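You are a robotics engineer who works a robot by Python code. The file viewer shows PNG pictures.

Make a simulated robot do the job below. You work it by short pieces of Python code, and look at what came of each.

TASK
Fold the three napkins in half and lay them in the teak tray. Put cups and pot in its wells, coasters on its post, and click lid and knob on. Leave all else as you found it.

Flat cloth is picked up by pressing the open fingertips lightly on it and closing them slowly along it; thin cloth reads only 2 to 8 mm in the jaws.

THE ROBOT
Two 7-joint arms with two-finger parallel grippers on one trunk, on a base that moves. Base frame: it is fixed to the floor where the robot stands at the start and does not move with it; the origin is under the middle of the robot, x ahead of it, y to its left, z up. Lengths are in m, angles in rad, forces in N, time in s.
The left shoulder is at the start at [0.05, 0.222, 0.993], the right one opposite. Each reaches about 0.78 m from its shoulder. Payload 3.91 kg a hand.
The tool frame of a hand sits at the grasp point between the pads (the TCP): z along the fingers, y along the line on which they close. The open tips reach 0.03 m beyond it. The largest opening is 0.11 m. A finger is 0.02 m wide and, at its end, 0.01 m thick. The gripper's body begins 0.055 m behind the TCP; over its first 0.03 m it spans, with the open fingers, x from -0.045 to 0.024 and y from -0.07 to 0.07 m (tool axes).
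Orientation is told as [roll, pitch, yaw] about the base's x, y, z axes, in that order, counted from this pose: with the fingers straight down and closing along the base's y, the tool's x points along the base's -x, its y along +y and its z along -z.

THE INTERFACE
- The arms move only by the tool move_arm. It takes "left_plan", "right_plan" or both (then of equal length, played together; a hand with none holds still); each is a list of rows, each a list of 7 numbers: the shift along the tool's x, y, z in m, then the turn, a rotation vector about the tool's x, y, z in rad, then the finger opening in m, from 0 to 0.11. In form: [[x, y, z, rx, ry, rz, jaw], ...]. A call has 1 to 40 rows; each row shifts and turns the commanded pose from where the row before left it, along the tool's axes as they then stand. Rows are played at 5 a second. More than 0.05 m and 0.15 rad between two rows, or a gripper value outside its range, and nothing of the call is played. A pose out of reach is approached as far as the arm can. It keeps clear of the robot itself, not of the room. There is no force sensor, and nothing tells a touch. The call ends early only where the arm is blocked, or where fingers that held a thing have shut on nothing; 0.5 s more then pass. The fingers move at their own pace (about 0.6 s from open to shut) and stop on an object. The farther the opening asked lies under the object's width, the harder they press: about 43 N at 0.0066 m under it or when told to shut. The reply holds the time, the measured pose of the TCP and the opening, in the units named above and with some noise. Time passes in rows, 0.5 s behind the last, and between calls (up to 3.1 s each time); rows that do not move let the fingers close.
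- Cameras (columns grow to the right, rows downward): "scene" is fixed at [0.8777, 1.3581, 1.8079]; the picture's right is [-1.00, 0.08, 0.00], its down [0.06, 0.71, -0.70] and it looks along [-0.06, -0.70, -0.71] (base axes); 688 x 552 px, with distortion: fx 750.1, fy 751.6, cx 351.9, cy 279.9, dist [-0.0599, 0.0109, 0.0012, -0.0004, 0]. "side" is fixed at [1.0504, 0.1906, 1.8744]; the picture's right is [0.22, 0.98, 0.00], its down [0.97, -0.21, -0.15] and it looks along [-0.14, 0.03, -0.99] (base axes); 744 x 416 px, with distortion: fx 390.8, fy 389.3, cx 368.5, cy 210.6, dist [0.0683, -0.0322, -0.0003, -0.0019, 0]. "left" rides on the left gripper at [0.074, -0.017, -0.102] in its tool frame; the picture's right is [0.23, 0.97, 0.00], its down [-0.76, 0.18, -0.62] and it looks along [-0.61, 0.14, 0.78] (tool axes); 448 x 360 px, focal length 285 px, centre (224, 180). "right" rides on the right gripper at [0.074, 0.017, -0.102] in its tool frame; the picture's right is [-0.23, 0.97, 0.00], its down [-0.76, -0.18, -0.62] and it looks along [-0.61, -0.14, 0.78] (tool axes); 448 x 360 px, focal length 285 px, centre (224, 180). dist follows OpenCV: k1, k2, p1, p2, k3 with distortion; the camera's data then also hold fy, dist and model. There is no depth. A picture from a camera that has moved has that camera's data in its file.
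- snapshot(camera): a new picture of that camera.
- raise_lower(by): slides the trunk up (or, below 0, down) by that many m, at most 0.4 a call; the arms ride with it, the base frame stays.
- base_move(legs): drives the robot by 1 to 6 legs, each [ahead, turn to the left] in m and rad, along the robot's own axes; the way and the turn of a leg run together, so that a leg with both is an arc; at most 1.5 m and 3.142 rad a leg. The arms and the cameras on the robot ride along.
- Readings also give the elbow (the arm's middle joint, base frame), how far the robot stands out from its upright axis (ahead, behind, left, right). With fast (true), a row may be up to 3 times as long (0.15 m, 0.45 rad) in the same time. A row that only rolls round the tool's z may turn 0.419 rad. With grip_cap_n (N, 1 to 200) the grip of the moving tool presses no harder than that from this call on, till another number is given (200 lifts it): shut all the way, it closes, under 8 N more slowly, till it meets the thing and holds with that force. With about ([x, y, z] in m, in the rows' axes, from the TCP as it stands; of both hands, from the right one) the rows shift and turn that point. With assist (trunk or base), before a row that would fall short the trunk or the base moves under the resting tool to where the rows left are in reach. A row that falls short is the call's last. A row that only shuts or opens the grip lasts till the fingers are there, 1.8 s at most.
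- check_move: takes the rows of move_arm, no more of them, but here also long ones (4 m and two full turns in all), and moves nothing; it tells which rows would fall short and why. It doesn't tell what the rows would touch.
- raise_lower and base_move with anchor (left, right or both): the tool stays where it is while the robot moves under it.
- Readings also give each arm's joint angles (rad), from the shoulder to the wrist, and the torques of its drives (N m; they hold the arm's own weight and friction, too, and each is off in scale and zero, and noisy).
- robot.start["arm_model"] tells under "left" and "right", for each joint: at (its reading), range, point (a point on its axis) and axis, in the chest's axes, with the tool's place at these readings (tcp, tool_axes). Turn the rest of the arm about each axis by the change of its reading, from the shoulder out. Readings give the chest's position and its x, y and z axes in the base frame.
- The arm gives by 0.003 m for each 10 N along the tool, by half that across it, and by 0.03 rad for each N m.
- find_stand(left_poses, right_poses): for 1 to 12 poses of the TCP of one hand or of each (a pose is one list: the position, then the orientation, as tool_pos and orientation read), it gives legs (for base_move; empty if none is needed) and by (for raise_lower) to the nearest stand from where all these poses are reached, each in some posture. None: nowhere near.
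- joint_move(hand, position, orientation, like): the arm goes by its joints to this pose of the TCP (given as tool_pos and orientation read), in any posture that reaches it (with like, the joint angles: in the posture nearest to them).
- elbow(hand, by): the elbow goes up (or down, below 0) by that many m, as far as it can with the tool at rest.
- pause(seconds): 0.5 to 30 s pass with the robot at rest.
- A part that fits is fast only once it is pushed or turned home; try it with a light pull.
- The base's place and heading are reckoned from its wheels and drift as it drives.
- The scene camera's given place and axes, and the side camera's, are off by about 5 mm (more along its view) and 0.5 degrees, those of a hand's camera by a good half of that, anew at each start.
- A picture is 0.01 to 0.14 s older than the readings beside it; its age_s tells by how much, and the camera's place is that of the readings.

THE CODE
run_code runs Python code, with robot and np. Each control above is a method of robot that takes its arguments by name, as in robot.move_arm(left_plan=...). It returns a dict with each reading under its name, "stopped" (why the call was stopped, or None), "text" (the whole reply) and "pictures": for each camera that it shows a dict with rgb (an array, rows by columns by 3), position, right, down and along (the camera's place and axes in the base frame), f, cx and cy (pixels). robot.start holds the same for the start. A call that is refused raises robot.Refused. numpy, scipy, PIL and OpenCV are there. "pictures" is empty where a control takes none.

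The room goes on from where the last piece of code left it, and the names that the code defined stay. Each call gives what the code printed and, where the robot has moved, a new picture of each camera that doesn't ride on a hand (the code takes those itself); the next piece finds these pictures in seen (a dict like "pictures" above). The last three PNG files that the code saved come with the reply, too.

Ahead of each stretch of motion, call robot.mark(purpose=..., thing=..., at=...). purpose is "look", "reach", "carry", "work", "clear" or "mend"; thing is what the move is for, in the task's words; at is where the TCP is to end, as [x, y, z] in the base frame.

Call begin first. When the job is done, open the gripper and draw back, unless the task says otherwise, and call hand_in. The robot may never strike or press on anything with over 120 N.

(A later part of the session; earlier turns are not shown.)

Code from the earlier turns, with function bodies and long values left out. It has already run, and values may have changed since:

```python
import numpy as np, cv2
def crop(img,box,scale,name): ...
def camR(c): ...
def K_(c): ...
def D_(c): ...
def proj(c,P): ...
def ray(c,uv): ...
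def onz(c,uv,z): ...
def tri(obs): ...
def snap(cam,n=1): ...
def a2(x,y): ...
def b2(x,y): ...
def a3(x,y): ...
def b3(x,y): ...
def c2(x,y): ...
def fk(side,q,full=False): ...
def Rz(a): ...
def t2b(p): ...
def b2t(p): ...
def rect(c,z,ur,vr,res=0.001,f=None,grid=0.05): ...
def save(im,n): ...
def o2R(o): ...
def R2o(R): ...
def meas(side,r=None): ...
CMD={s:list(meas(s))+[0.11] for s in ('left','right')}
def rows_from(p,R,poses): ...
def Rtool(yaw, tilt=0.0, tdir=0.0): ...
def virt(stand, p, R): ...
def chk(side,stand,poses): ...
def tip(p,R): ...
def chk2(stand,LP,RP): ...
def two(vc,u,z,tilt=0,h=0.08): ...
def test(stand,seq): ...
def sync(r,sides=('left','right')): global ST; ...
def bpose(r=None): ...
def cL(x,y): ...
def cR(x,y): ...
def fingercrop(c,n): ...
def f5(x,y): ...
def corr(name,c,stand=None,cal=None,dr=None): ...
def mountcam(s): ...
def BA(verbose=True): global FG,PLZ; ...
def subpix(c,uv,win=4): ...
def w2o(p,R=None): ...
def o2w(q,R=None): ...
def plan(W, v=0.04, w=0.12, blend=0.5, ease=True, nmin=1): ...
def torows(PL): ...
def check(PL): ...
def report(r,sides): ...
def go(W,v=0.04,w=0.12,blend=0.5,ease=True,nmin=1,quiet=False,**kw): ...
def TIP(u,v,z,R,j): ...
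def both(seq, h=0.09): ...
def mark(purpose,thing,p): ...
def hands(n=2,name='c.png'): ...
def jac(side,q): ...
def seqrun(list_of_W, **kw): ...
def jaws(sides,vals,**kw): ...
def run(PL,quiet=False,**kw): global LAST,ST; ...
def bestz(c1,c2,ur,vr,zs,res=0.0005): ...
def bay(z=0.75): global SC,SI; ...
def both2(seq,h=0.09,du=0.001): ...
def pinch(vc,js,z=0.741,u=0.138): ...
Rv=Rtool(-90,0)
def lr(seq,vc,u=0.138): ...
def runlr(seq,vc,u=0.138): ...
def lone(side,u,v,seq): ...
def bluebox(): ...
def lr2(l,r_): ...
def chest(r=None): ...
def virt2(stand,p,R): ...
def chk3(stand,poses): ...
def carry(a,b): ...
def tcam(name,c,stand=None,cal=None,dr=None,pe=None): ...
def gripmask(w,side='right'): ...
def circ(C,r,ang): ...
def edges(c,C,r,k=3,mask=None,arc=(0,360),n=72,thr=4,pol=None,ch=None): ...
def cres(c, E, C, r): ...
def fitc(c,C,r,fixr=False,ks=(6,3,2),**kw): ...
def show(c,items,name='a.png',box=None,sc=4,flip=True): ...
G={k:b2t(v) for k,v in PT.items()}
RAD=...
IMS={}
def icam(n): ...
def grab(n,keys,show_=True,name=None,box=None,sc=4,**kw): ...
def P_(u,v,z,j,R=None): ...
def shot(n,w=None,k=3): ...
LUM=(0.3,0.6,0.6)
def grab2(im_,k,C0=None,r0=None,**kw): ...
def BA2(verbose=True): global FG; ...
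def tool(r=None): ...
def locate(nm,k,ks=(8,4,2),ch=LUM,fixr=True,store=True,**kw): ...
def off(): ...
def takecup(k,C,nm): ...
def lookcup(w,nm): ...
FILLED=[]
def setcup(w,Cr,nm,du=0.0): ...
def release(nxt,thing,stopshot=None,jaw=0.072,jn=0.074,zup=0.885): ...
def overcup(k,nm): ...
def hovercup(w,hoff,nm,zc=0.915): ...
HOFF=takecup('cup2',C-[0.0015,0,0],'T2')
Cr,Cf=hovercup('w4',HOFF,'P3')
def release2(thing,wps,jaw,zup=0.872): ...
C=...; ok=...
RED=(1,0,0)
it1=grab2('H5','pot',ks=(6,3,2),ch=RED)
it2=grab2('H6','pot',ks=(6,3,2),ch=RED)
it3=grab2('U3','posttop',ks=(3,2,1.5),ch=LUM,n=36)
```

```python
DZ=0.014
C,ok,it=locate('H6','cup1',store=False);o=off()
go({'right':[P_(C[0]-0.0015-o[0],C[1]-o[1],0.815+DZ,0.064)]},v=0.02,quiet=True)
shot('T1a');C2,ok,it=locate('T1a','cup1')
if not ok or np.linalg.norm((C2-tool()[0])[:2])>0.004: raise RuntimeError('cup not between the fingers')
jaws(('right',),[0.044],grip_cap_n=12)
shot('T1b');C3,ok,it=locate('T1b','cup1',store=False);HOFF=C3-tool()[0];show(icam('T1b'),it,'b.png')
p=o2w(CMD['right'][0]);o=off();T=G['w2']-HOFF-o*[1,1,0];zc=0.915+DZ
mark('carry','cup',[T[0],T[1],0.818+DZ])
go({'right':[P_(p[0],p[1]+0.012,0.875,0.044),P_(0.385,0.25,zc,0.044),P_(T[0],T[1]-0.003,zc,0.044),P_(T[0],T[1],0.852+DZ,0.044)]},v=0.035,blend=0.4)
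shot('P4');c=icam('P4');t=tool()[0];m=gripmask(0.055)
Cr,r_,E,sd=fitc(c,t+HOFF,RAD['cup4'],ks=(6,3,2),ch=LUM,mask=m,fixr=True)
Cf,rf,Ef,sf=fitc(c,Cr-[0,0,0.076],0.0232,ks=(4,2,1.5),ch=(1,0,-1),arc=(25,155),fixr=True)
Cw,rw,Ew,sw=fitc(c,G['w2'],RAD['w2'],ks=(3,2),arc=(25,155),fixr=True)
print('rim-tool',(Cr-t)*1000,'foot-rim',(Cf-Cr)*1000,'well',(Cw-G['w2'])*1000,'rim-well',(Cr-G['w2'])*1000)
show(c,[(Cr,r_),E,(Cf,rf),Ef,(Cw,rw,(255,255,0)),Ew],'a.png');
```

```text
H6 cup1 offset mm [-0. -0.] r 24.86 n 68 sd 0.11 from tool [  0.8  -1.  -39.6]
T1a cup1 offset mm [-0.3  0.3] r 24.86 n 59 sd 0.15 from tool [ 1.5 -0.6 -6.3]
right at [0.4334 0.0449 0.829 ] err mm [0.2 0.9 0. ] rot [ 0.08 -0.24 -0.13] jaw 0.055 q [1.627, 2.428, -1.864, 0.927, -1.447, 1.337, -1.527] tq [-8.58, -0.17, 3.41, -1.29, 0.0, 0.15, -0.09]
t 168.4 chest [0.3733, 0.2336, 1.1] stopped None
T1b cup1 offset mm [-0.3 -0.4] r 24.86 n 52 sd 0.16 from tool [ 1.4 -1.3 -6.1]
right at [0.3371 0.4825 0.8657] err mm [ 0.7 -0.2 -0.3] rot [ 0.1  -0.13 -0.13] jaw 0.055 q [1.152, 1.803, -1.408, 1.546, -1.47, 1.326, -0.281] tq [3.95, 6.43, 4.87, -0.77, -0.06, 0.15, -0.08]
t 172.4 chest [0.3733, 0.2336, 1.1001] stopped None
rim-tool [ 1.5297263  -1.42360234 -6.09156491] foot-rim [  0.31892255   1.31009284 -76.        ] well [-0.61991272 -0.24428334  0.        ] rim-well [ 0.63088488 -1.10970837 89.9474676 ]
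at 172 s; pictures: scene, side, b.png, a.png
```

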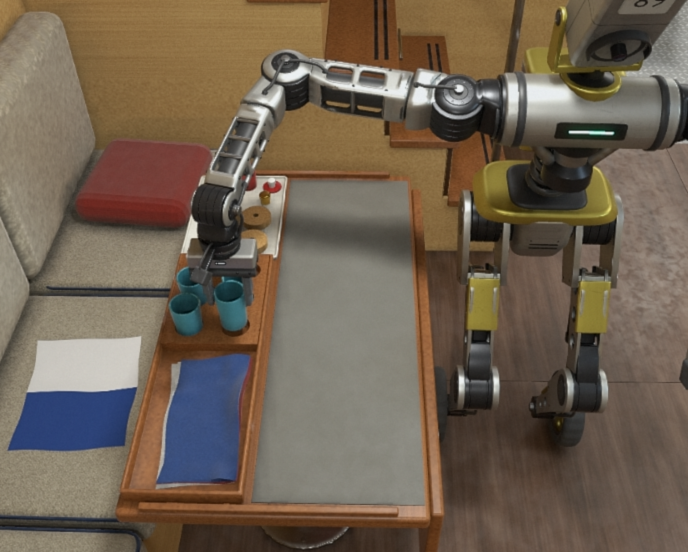

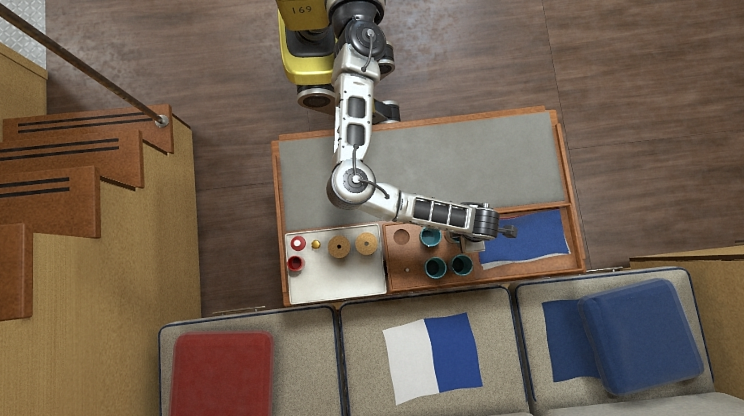

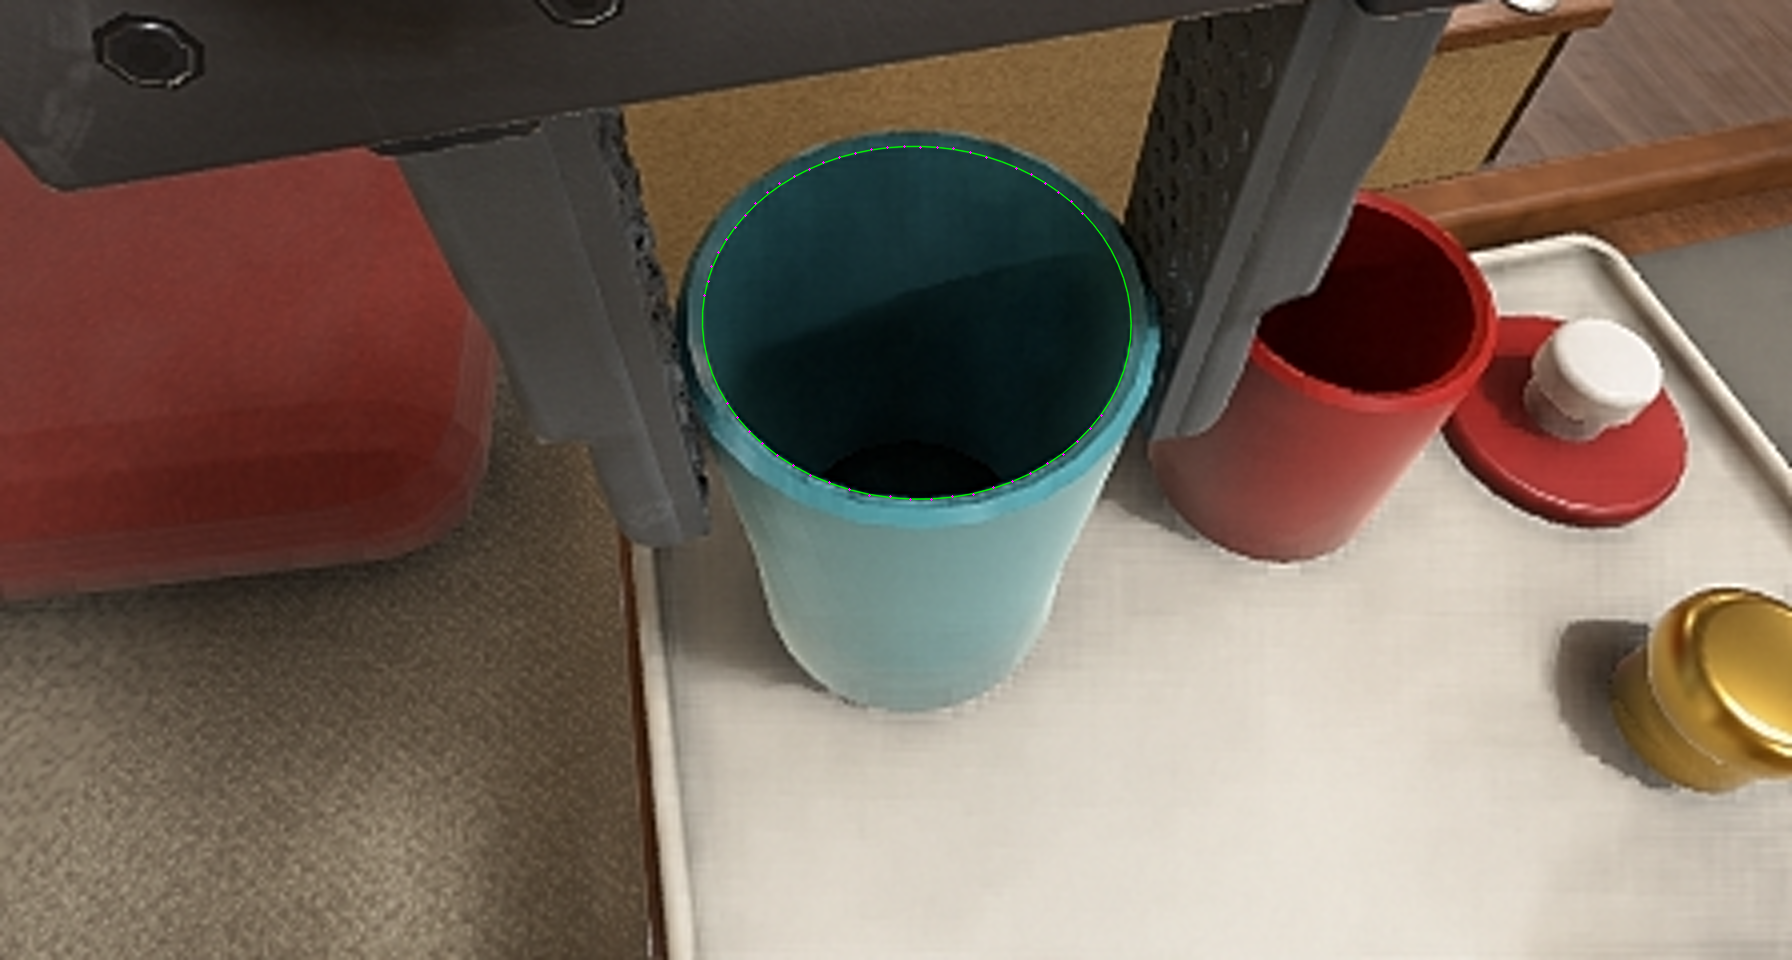

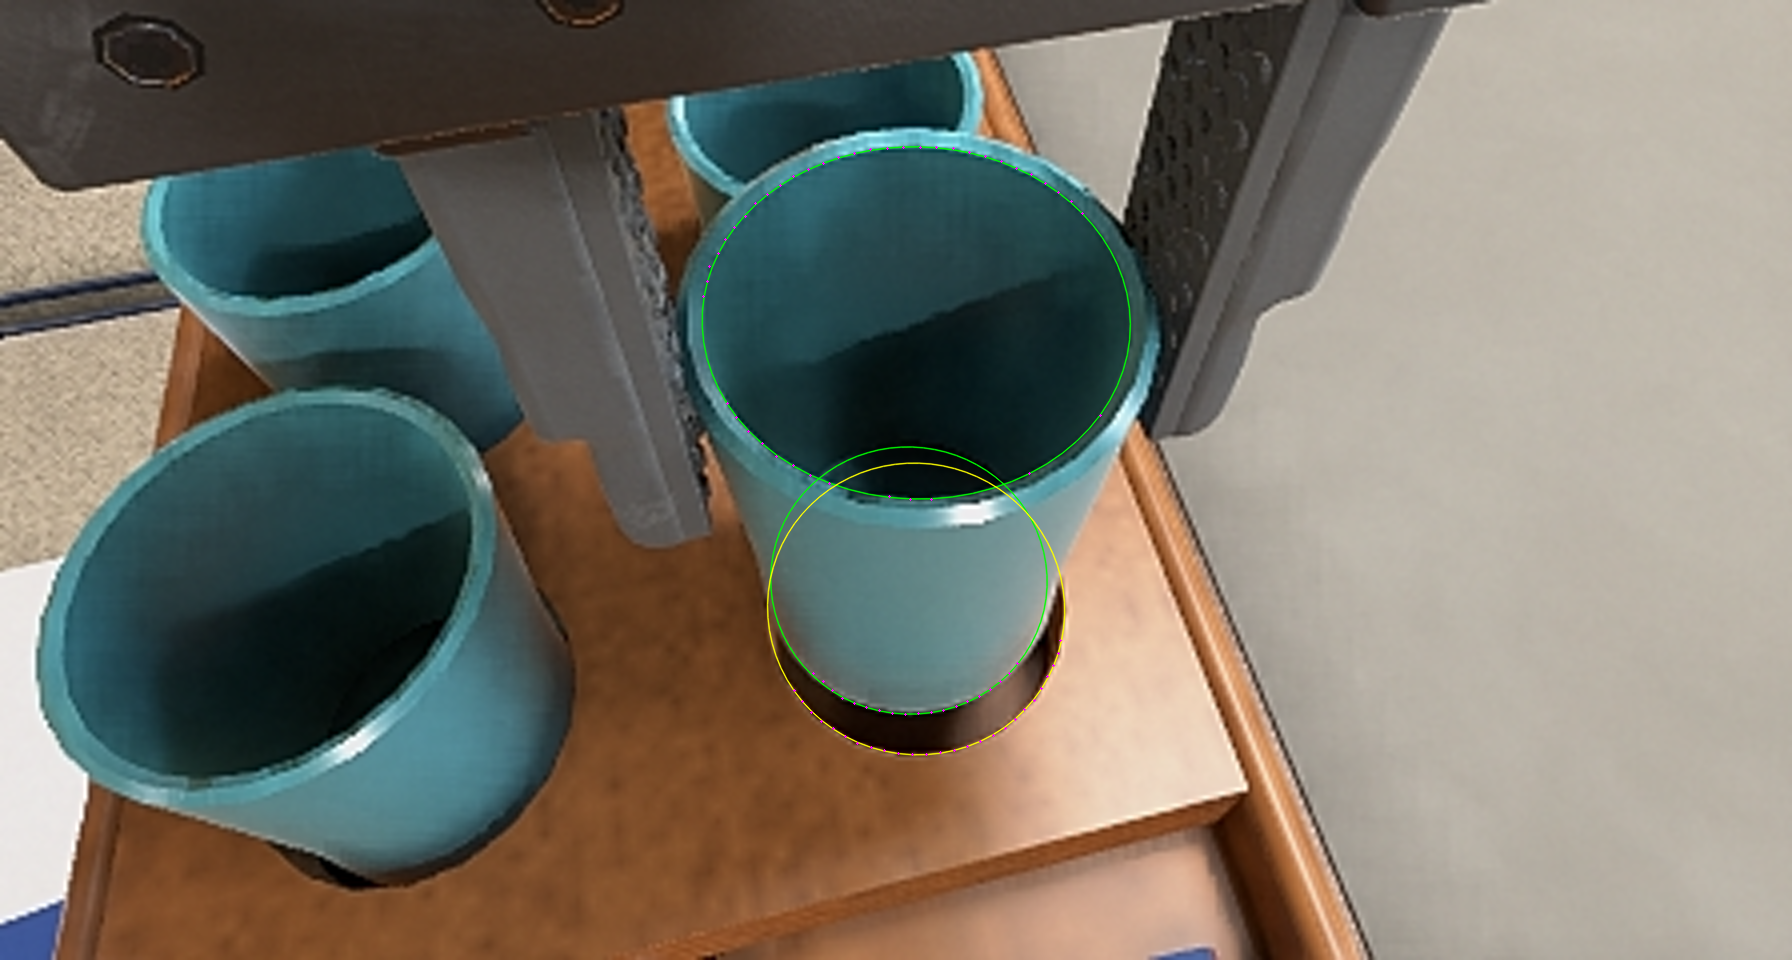

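```python
p=o2w(CMD['right'][0])+[-0.0012,0.0002,0]
seqrun([({'right':[P_(p[0],p[1],0.842+DZ,0.044)]},dict(ease=False)),({'right':[P_(p[0],p[1],0.8178+DZ,0.044)]},dict(v=0.008,ease=False))])
shot('S4');c=icam('S4');t=tool()[0]
C2,r_,E,sd=fitc(c,t+HOFF,RAD['cup4'],ks=(6,3,2),ch=LUM,mask=gripmask(0.055),fixr=True);print((C2-t-HOFF)*1000,off())
show(c,[(C2,r_),E,(G['w2'],RAD['w2'],(255,255,0))],'a.png')
if np.linalg.norm(C2-t-HOFF)<0.0015 and off()[2]<0.002:
    FILLED.append('w2');C=G['pot']
    release2('cup',[P_(0.338,0.44,0.882,0.064),P_(0.345,0.33,0.88,0.06)],0.064)
    shot('U4');c=icam('U4');show(c,grab2('U4','wellpot',ks=(3,2))+[(G['posttop'],0.004)],'b.png')
    mark('reach','pot',[C[0],C[1],0.805])
    go({'right':[P_(C[0]-0.0015,C[1]+0.02,0.855,0.058),P_(C[0]-0.0015,C[1],0.838,0.056)]},v=0.04)
    shot('H7');C,ok,it=locate('H7','pot',ch=RED);show(icam('H7'),it,'c.png')
```

```text
right at [0.3357 0.483  0.8325] err mm [0.5 0.2 0.7] rot [ 0.21 -0.14 -0.13] jaw 0.055 q [1.108, 1.772, -1.475, 1.529, -1.461, 1.216, -0.279] tq [3.28, 6.91, 4.49, -1.13, -0.05, 0.13, -0.07]
t 173.8 chest [0.3733, 0.2336, 1.1001] stopped None
[ 0.23036309 -0.02955749  0.        ] [0.00051283 0.00016267 0.0007    ]
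U4 wellpot [0.  0.5] r 22.33 66 0.27
right at [0.3672 0.038  0.8383] err mm [ 0.7 -0.2  0.3] rot [ 0.19  0.15 -0.13] jaw 0.055 q [1.166, 2.539, -2.117, 1.326, -0.946, 0.967, -1.532] tq [-8.78, 4.65, 2.82, -3.37, -0.09, 0.2, -0.07]
t 178.2 chest [0.3732, 0.2336, 1.0998] stopped None
H7 pot offset mm [ 0.2 -0.7] r 17.19 n 72 sd 0.11 from tool [  0.9  -0.5 -41.2]
at 178 s; pictures: scene, side, a.png, b.png, c.png
```

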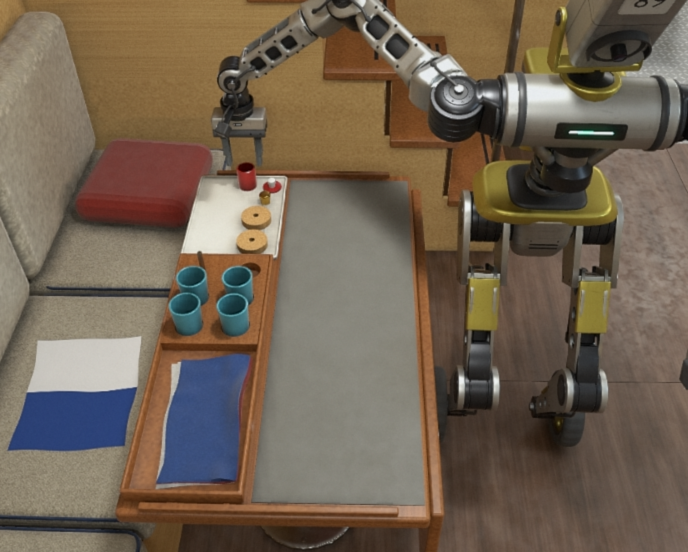

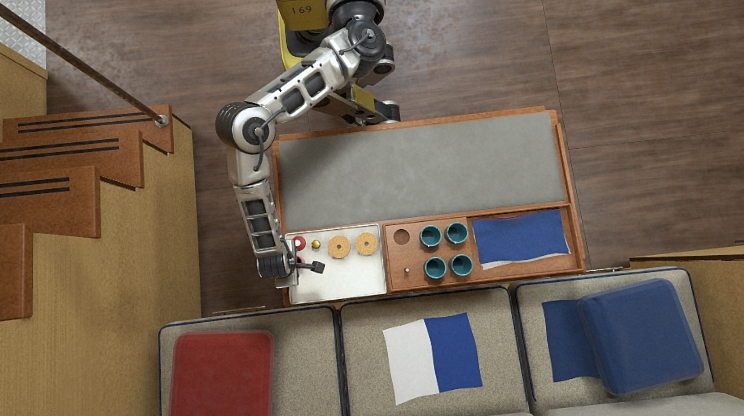

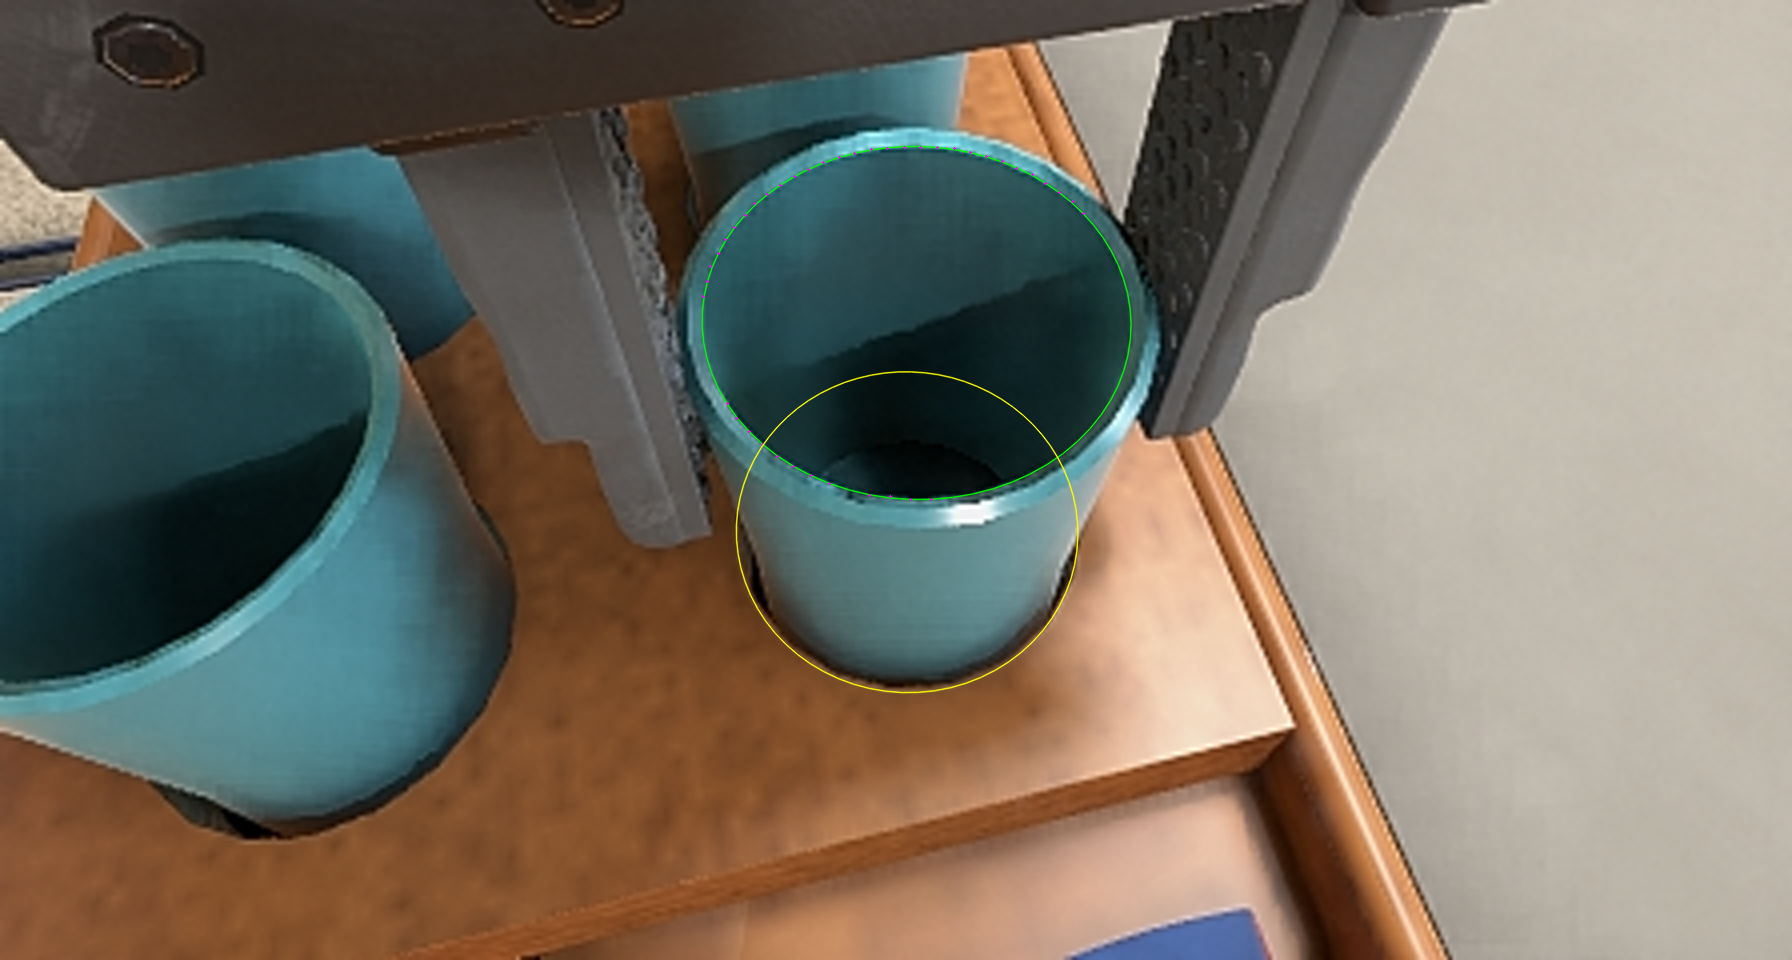

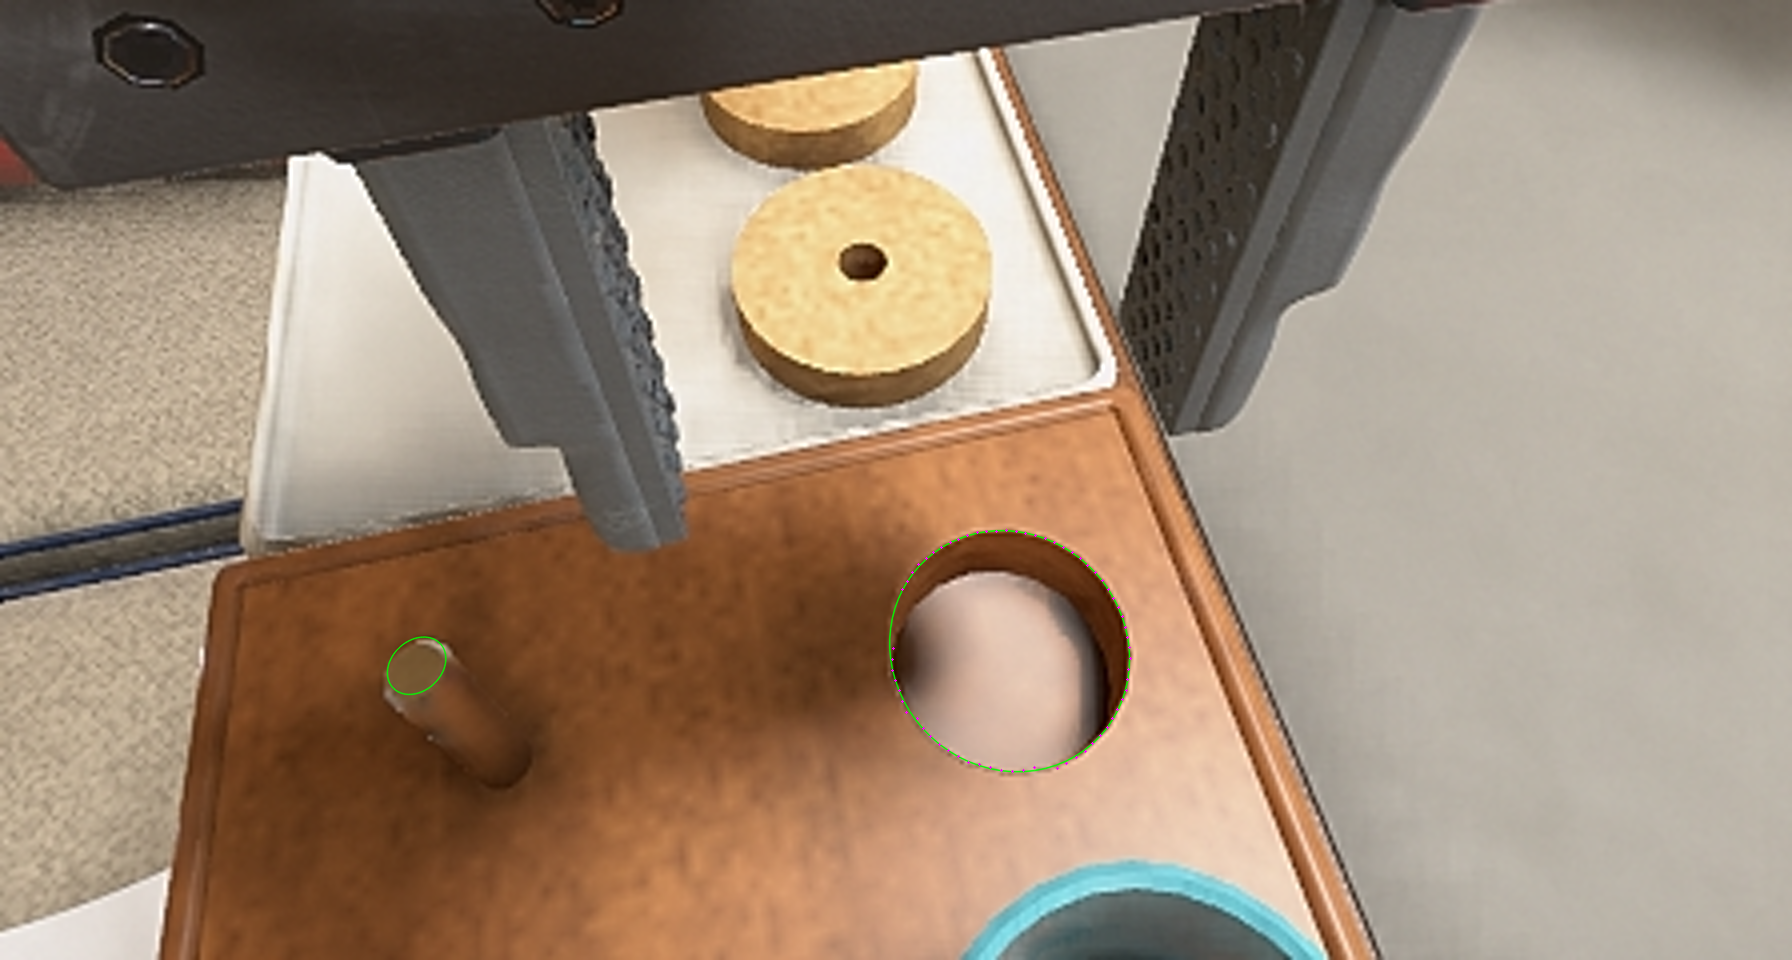

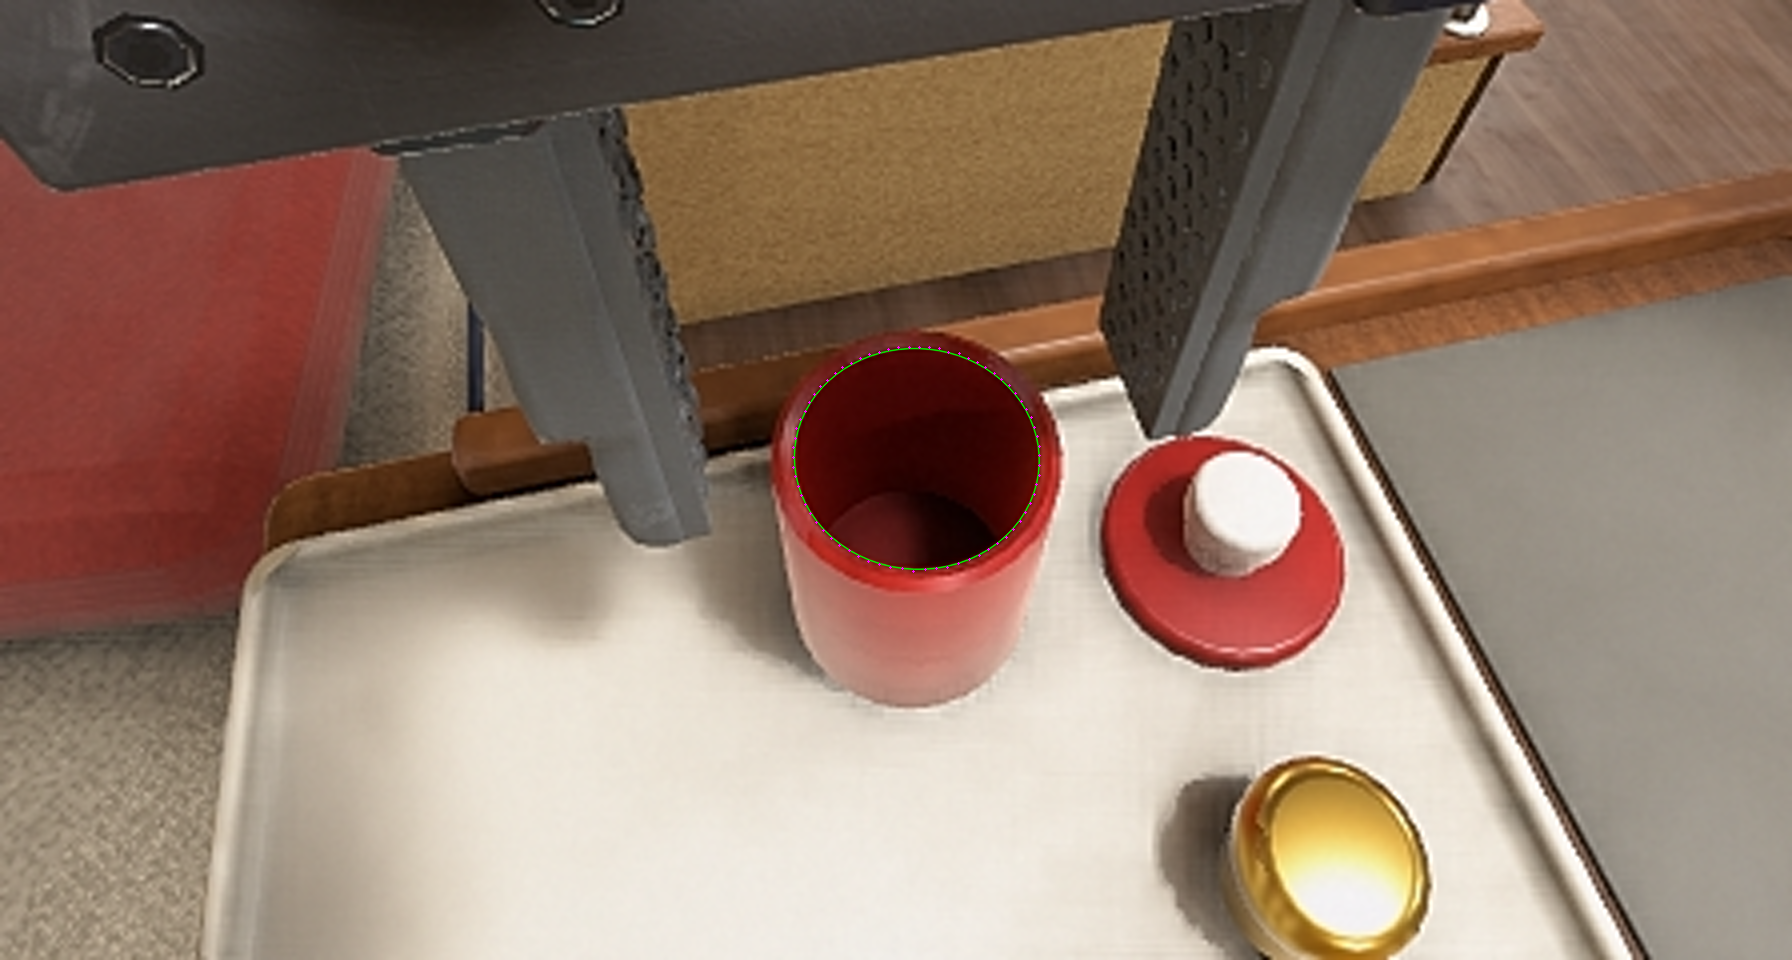

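```python
import inspect
print(tool()); print(off()); print(C)
print({k:np.round(v,4).tolist() for k,v in G.items()}); print(RAD)
shot('H8')
C,ok,items=locate('H8','pot',store=False)
print(C,ok)
show(icam('H8'),items,'a.png',None,2)
```

```text
(array([0.36719923, 0.03804186, 0.8383    ]), array([[ 0.00235113,  0.99999276, -0.00299293],
       [ 0.99999274, -0.00234213,  0.00300703],
       [ 0.003     , -0.00299998, -0.999991  ]]))
[ 0.00071565 -0.00023612  0.0003    ]
[0.36813862 0.03757553 0.79707019]
{'blue near R': [0.0079, 0.0252, 0.7427], 'blue near L': [0.0128, 0.2745, 0.7427], 'blue far R': [0.2605, 0.0176, 0.7427], 'blue far L': [0.2639, 0.2662, 0.7427], 'red near R': [0.0085, 0.2965, 0.7427], 'red near L': [0.0123, 0.5444, 0.7427], 'red far R': [0.2593, 0.2892, 0.7427], 'red far L': [0.2641, 0.5374, 0.7427], 'wh near R': [0.0078, 0.5656, 0.7427], 'wh near L': [0.0128, 0.8146, 0.7427], 'wh far R': [0.2607, 0.5578, 0.7427], 'wh far L': [0.2649, 0.8069, 0.7427], 'coaster1': [0.3355, 0.1602, 0.7618], 'coaster2': [0.3356, 0.2379, 0.7618], 'cup1': [0.435, 0.0439, 0.8229], 'cup2': [0.435, 0.1099, 0.8229], 'cup3': [0.4353, 0.1759, 0.8229], 'cup4': [0.4354, 0.2419, 0.8229], 'pot': [0.368, 0.0383, 0.7971], 'lidknob': [0.3107, 0.0432, 0.7638], 'knob': [0.3211, 0.0951, 0.7642], 'posttop': [0.4206, 0.337, 0.8184], 'wellpot': [0.3287, 0.3371, 0.7697], 'w1': [0.3377, 0.4122, 0.7697], 'w2': [0.338, 0.4822, 0.7697], 'w3': [0.4238, 0.412, 0.7697], 'w4': [0.4239, 0.482, 0.7697], 'block near L': [0.2923, 0.5252, 0.769], 'tray near L': [0.2844, 0.8174, 0.7694], 'tray far L': [0.4707, 0.8185, 0.7709], 'tray near R': [0.2849, 0.2896, 0.7659], 'tray far R': [0.4735, 0.2877, 0.7659], 'table near R': [-0.0038, -0.0107, 0.7355], 'table near L': [-0.0023, 0.842, 0.7382], 'leaf R': [-0.029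, 0.0093, 0.7134], 'leaf L': [-0.0271, 0.8213, 0.7167], 'coaster1h': [0.3354, 0.1591, 0.7611], 'coaster2h': [0.3356, 0.2371, 0.7611], 'cup4n': [0.4054, 0.2423, 0.8229], 'inw3': [0.4228, 0.4109, 0.827], 'inw1': [0.3369, 0.4112, 0.827]}
{'w1': np.float64(0.02641132507548932), 'w2': np.float64(0.02641132507548932), 'w3': np.float64(0.02641132507548932), 'w4': np.float64(0.02641132507548932), 'wellpot': np.float64(0.022284278705949748), 'posttop': np.float64(0.003980581041977009), 'cup1': np.float64(0.024855941606357405), 'cup2': np.float64(0.024855941606357405), 'cup3': np.float64(0.024855941606357405), 'cup4': np.float64(0.024855941606357405), 'coaster1': 0.031, 'coaster2': 0.031, 'coaster1h': np.float64(0.005906815904599884), 'coaster2h': np.float64(0.005906815904599884), 'cup4n': np.float64(0.024855941606357405), 'inw3': np.float64(0.024689469107407425), 'inw1': np.float64(0.024689469107407425), 'pot': np.float64(0.017187115433765613)}
H8 pot offset mm [ 0.1 -0.7] r 17.19 n 67 sd 0.1 from tool [  0.9  -0.5 -41.2]
[0.36813178 0.03753296 0.79707019] True
at 178 s; pictures: a.png
```

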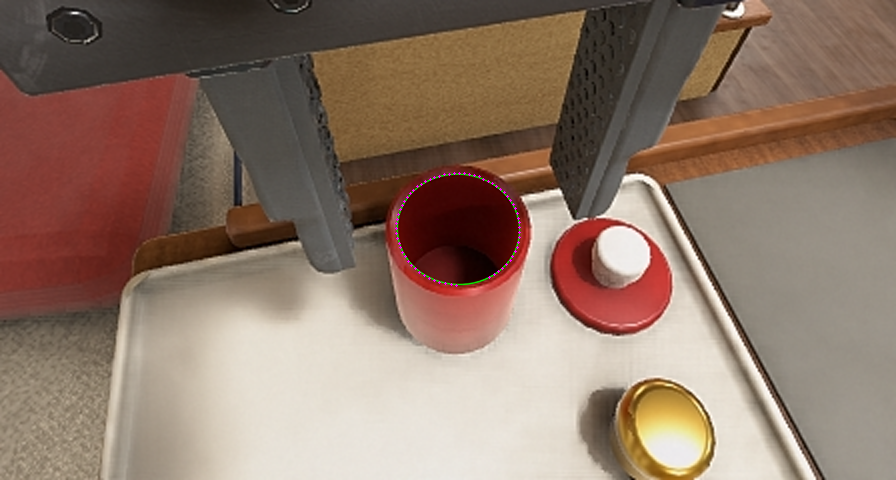

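```python
print(list(IMS.keys()))
from PIL import Image
def patch(nm,P,half=0.04,out=400):
    c=icam(nm)
    p=proj(c,np.array(P)); p=np.ravel(p)
    d=np.linalg.norm(np.array(P)-c['position'])
    h=int(half/d*c['f'])
    im=Image.fromarray(c['rgb'].astype(np.uint8)).crop((int(p[0])-h,int(p[1])-h,int(p[0])+h,int(p[1])+h)).resize((out,out),Image.BICUBIC).rotate(180)
    return im
print(icam('H8').keys())
names=[n for n in IMS if n[0] in 'HT']
for n in names:
    c=icam(n); print(n,np.round(c['position'],3),np.round(np.ravel(proj(c,np.array([0.311,0.043,0.755]))),0),np.round(np.ravel(proj(c,np.array([0.321,0.095,0.755]))),0))
```

```text
['SC0', 'SI0', 'R3', 'R4', 'RW4', 'RW5', 'RW6', 'H1', 'L0', 'L1', 'L3', 'L4', 'L5', 'R1', 'R2', 'R5', 'H2', 'G4', 'H3', 'T4a', 'T4b', 'P1', 'S1', 'U1', 'H4', 'T3a', 'T3b', 'P2', 'S2', 'U2', 'H5', 'T2a', 'T2b', 'P3', 'S3', 'U3', 'H6', 'T1a', 'T1b', 'P4', 'S4', 'U4', 'H7', 'H8']
dict_keys(['position', 'right', 'down', 'along', 'f', 'cx', 'cy', 'age_s', 'rgb'])
H1 [0.458 0.32  0.997] [158. 244.] [151. 215.]
H2 [0.457 0.316 0.917] [149. 300.] [138. 272.]
H3 [0.427 0.316 0.969] [180. 258.] [174. 228.]
T4a [0.427 0.316 0.917] [175. 297.] [168. 268.]
T4b [0.427 0.317 0.917] [176. 298.] [168. 269.]
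H4 [0.454 0.25  0.965] [137. 229.] [125. 192.]
T3a [0.455 0.25  0.918] [124. 265.] [109. 228.]
T3b [0.455 0.249 0.918] [124. 265.] [108. 227.]
H5 [0.455 0.184 0.965] [109. 182.] [ 91. 132.]
T2a [0.455 0.184 0.917] [ 90. 217.] [ 65. 164.]
T2b [0.455 0.184 0.917] [ 89. 217.] [ 65. 164.]
H6 [0.456 0.118 0.965] [ 71. 121.] [43. 51.]
T1a [0.455 0.118 0.932] [ 52. 141.] [15. 65.]
T1b [0.455 0.118 0.932] [ 52. 141.] [15. 65.]
H7 [0.389 0.111 0.941] [138. 108.] [117.  22.]
H8 [0.389 0.111 0.941] [138. 108.] [117.  22.]
at 178 s; pictures: none, as the robot has not moved
```

```python
W_=Image.new('RGB',(1600,800))
for i,n in enumerate(['T4a','T3a','T2a','H8']):
    W_.paste(patch(n,[0.311,0.043,0.755],0.035),(400*i,0))
for i,n in enumerate(['T4a','T3a','T2a','H5']):
    W_.paste(patch(n,[0.321,0.095,0.755],0.035),(400*i,400))
W_.save('a.png')
```

```text
at 178 s; pictures: a.png
```

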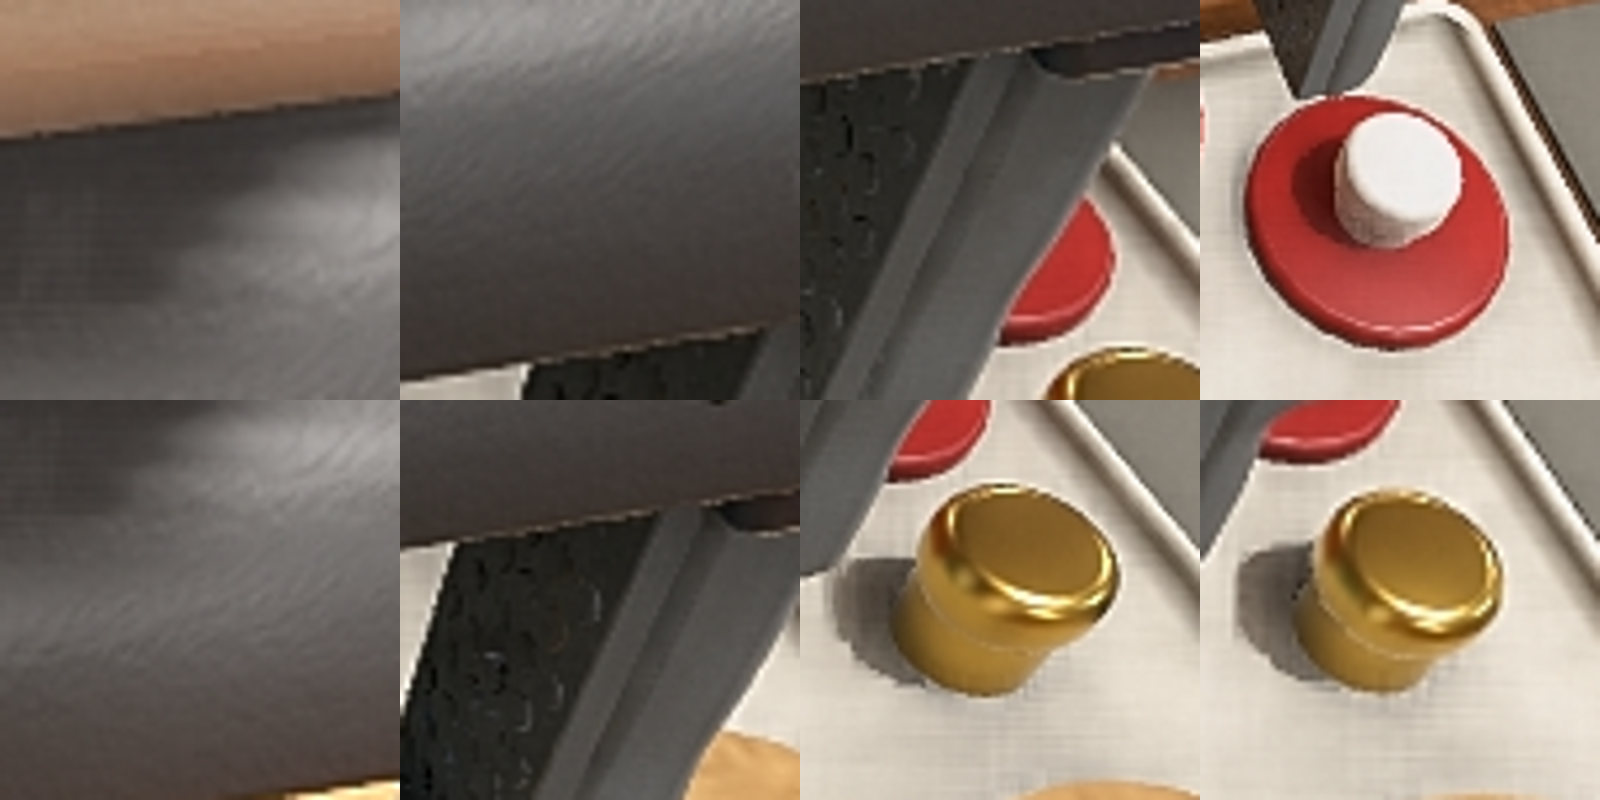

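```python
mark('reach','pot',[0.3665,0.0377,0.805])
r=go({'right':[P_(0.3664,0.0377,0.805,0.056,Rv)]},v=0.025)
print(tool()[0],off())
shot('T5a')
C,ok,items=locate('T5a','pot',store=False)
show(icam('T5a'),items,'a.png',None,2)
```

```text
right at [0.3676 0.0383 0.8052] err mm [1.2 0.6 0.2] rot [ 0.19  0.15 -0.13] jaw 0.055 q [1.203, 2.475, -2.225, 1.288, -0.894, 0.885, -1.562] tq [-8.99, 5.18, 2.54, -2.98, -0.06, 0.07, -0.04]
t 179.0 chest [0.3733, 0.2336, 1.0996] stopped None
[0.36756846 0.03829419 0.8052    ] [0.00116846 0.00059419 0.0002    ]
T5a pot offset mm [-0.1 -0.6] r 17.19 n 62 sd 0.12 from tool [ 0.3 -0.6 -8.1]
at 179 s; pictures: scene, side, a.png
```

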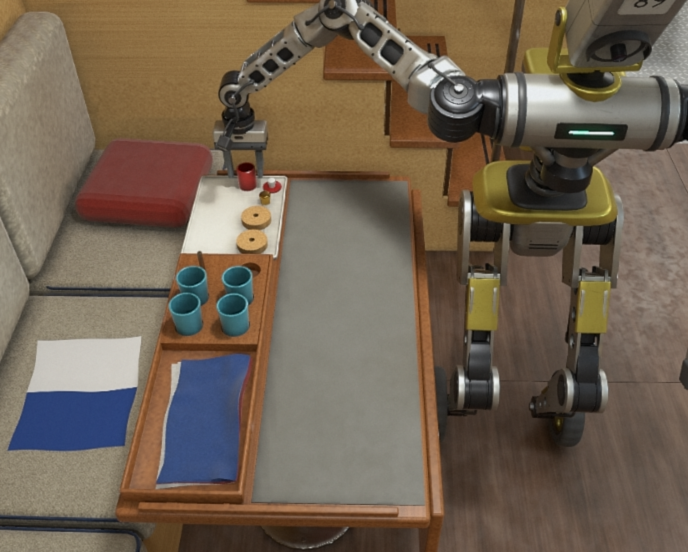

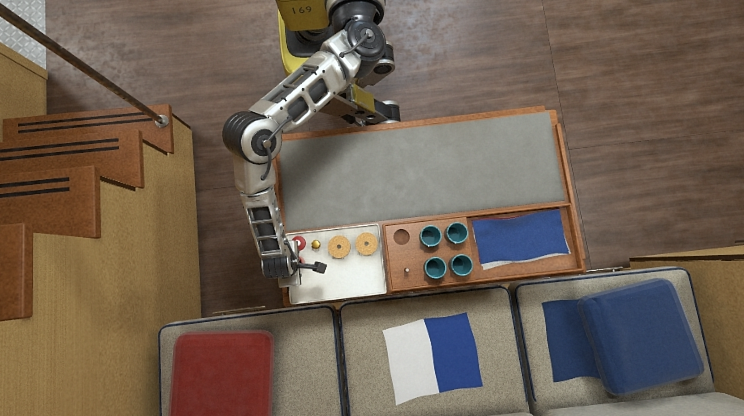

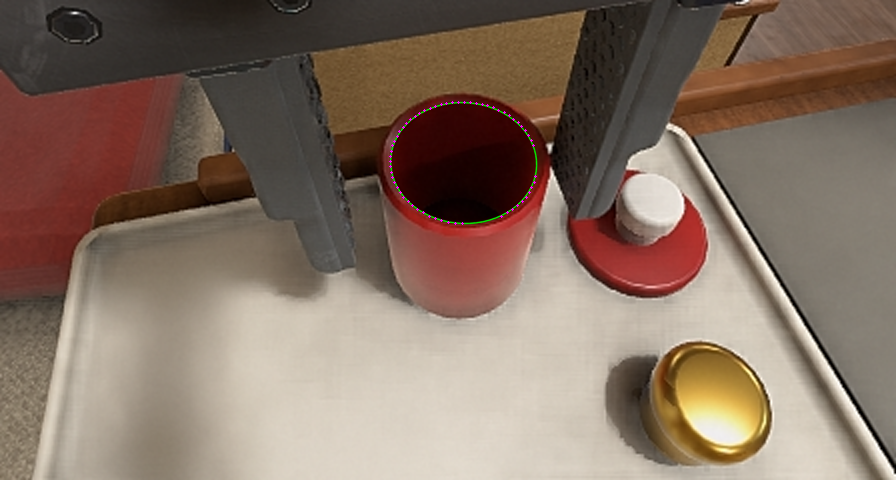

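```python
r=jaws(('right',),[0.03],grip_cap_n=12)
print(tool()[0],off())
shot('T5b')
C,ok,items=locate('T5b','pot',store=False)
show(icam('T5b'),items,'a.png',None,2)
print(np.round(C-tool()[0],4))
```

```text
right at [0.3675 0.0383 0.8054] err mm [1.1 0.6 0.4] rot [ 0.19  0.15 -0.13] jaw 0.0405 q [1.203, 2.477, -2.225, 1.29, -0.895, 0.885, -1.562] tq [-8.65, 4.86, 2.28, -3.45, -0.02, 0.16, -0.03]
t 180.4 chest [0.3733, 0.2336, 1.0996] stopped None
[0.36746938 0.03828065 0.8054    ] [0.00106938 0.00058065 0.0004    ]
T5b pot offset mm [0.2 0.8] r 17.19 n 25 sd 0.41 from tool [ 0.7  0.8 -8.3]
[ 0.0007  0.0008 -0.0083]
at 180 s; pictures: scene, side, a.png
```

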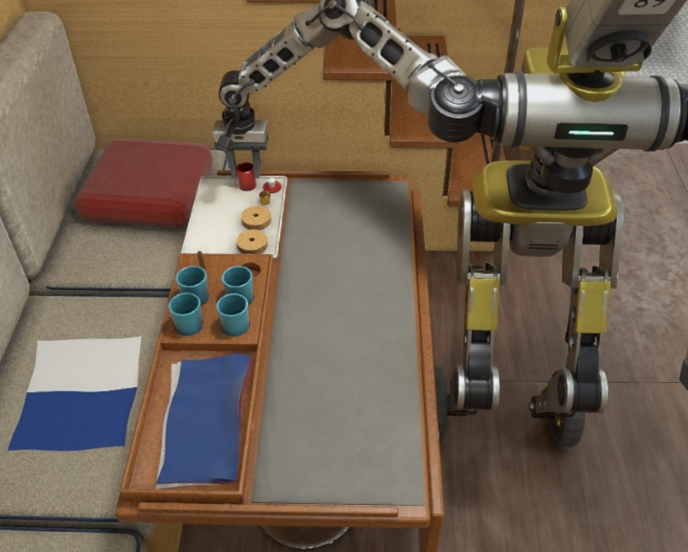

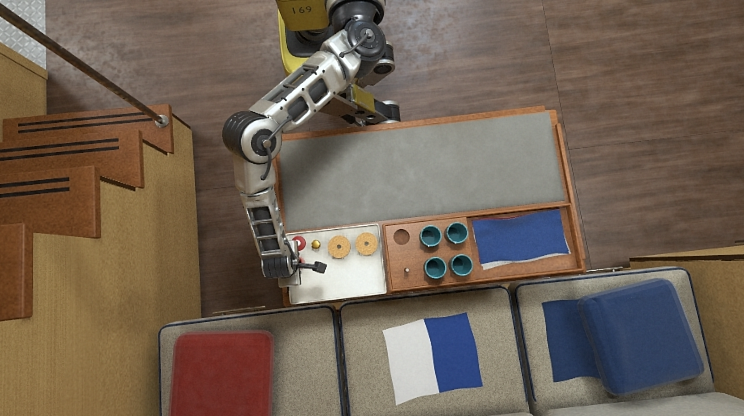

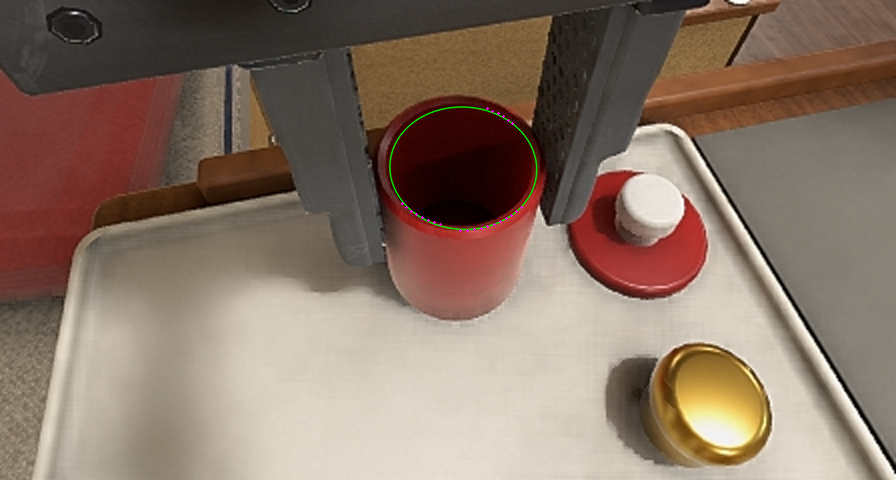

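```python
c=icam('T5b')
C2,r2,E,sd=fitc(c,np.array([0.3685,0.0378,0.7971]),0.01719,fixr=True,ks=(5,3,2),ch=(1,0.3,0.3))
print(C2,r2,len(E),sd, np.round(C2-tool()[0],4))
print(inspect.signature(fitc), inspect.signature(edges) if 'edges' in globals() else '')
print(items[0][:2] if isinstance(items[0],(list,tuple)) else items[0]); print(len(items),[type(x) for x in items[0]])
show(c,[(C2,r2,E)],'a.png',(150,200,290,340),6)
```

```text
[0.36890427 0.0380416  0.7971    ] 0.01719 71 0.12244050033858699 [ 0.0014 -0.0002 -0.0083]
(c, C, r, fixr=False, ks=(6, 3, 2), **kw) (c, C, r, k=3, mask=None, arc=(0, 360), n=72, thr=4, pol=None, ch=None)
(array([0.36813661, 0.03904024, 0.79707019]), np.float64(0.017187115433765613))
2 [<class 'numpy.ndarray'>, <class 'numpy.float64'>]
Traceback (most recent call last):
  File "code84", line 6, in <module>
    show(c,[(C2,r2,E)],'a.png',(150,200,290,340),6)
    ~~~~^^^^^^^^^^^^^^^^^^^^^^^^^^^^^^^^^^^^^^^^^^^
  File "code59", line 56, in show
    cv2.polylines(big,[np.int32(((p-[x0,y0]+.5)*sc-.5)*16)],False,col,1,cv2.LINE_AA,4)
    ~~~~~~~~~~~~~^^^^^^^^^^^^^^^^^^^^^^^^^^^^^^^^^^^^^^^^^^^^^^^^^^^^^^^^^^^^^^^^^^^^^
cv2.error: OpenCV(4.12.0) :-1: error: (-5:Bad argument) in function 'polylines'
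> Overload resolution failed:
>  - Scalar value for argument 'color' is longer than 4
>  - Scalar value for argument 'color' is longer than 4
at 180 s; pictures: none, as the robot has not moved
```

```python
rel=np.array([0.0014,-0.0002,-0.0083])
tgt=G['wellpot'][:2]-rel[:2]-np.array([0.0006,0.0002])
mark('carry','pot',[tgt[0],tgt[1],0.809])
r=go({'right':[P_(0.3664,0.0377,0.835,0.03,Rv),P_(0.360,0.075,0.852,0.03,Rv),P_(tgt[0],tgt[1]-0.03,0.852,0.03,Rv),P_(tgt[0],tgt[1],0.842,0.03,Rv)]},v=0.035)
print(tool()[0],off())
shot('P5')
c=icam('P5')
C2,r2,E,sd=fitc(c,tool()[0]+rel,0.01719,fixr=True,ks=(5,3,2),ch=(1,0.3,0.3))
print(C2,len(E),sd, np.round(C2-tool()[0],4))
foot=C2-[0,0,0.0516]
show(c,[(C2,r2),(foot,0.020),(G['wellpot'],RAD['wellpot']),(np.array([C2[0],C2[1],0.7697]),0.020)] if 0 else items[:0],'a.png',None,2)
import io
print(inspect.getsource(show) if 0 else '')
print([ (type(x),np.shape(x)) for it in items for x in it], len(items))
```

```text
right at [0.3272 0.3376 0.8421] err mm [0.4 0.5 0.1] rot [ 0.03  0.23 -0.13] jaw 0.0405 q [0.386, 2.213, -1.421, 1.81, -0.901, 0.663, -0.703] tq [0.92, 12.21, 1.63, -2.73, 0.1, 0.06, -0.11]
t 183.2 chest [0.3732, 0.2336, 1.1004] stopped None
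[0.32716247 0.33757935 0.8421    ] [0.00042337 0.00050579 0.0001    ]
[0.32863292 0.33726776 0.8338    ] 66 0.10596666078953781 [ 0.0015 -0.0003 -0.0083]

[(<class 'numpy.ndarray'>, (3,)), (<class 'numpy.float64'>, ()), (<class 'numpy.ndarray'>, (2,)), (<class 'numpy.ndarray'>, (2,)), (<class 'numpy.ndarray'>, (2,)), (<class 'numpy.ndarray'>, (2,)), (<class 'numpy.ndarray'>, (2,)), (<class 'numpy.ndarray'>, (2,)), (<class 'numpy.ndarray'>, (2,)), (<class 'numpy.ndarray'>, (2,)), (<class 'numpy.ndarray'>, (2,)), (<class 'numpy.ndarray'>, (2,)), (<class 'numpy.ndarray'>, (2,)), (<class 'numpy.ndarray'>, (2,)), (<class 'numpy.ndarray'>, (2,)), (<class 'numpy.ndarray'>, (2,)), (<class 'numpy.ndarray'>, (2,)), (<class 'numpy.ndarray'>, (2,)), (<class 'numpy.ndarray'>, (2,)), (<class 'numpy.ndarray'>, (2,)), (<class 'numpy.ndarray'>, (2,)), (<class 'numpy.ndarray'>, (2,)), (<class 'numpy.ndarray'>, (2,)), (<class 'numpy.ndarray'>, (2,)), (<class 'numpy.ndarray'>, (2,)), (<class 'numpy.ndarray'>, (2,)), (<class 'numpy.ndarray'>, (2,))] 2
at 183 s; pictures: scene, side, a.png
```

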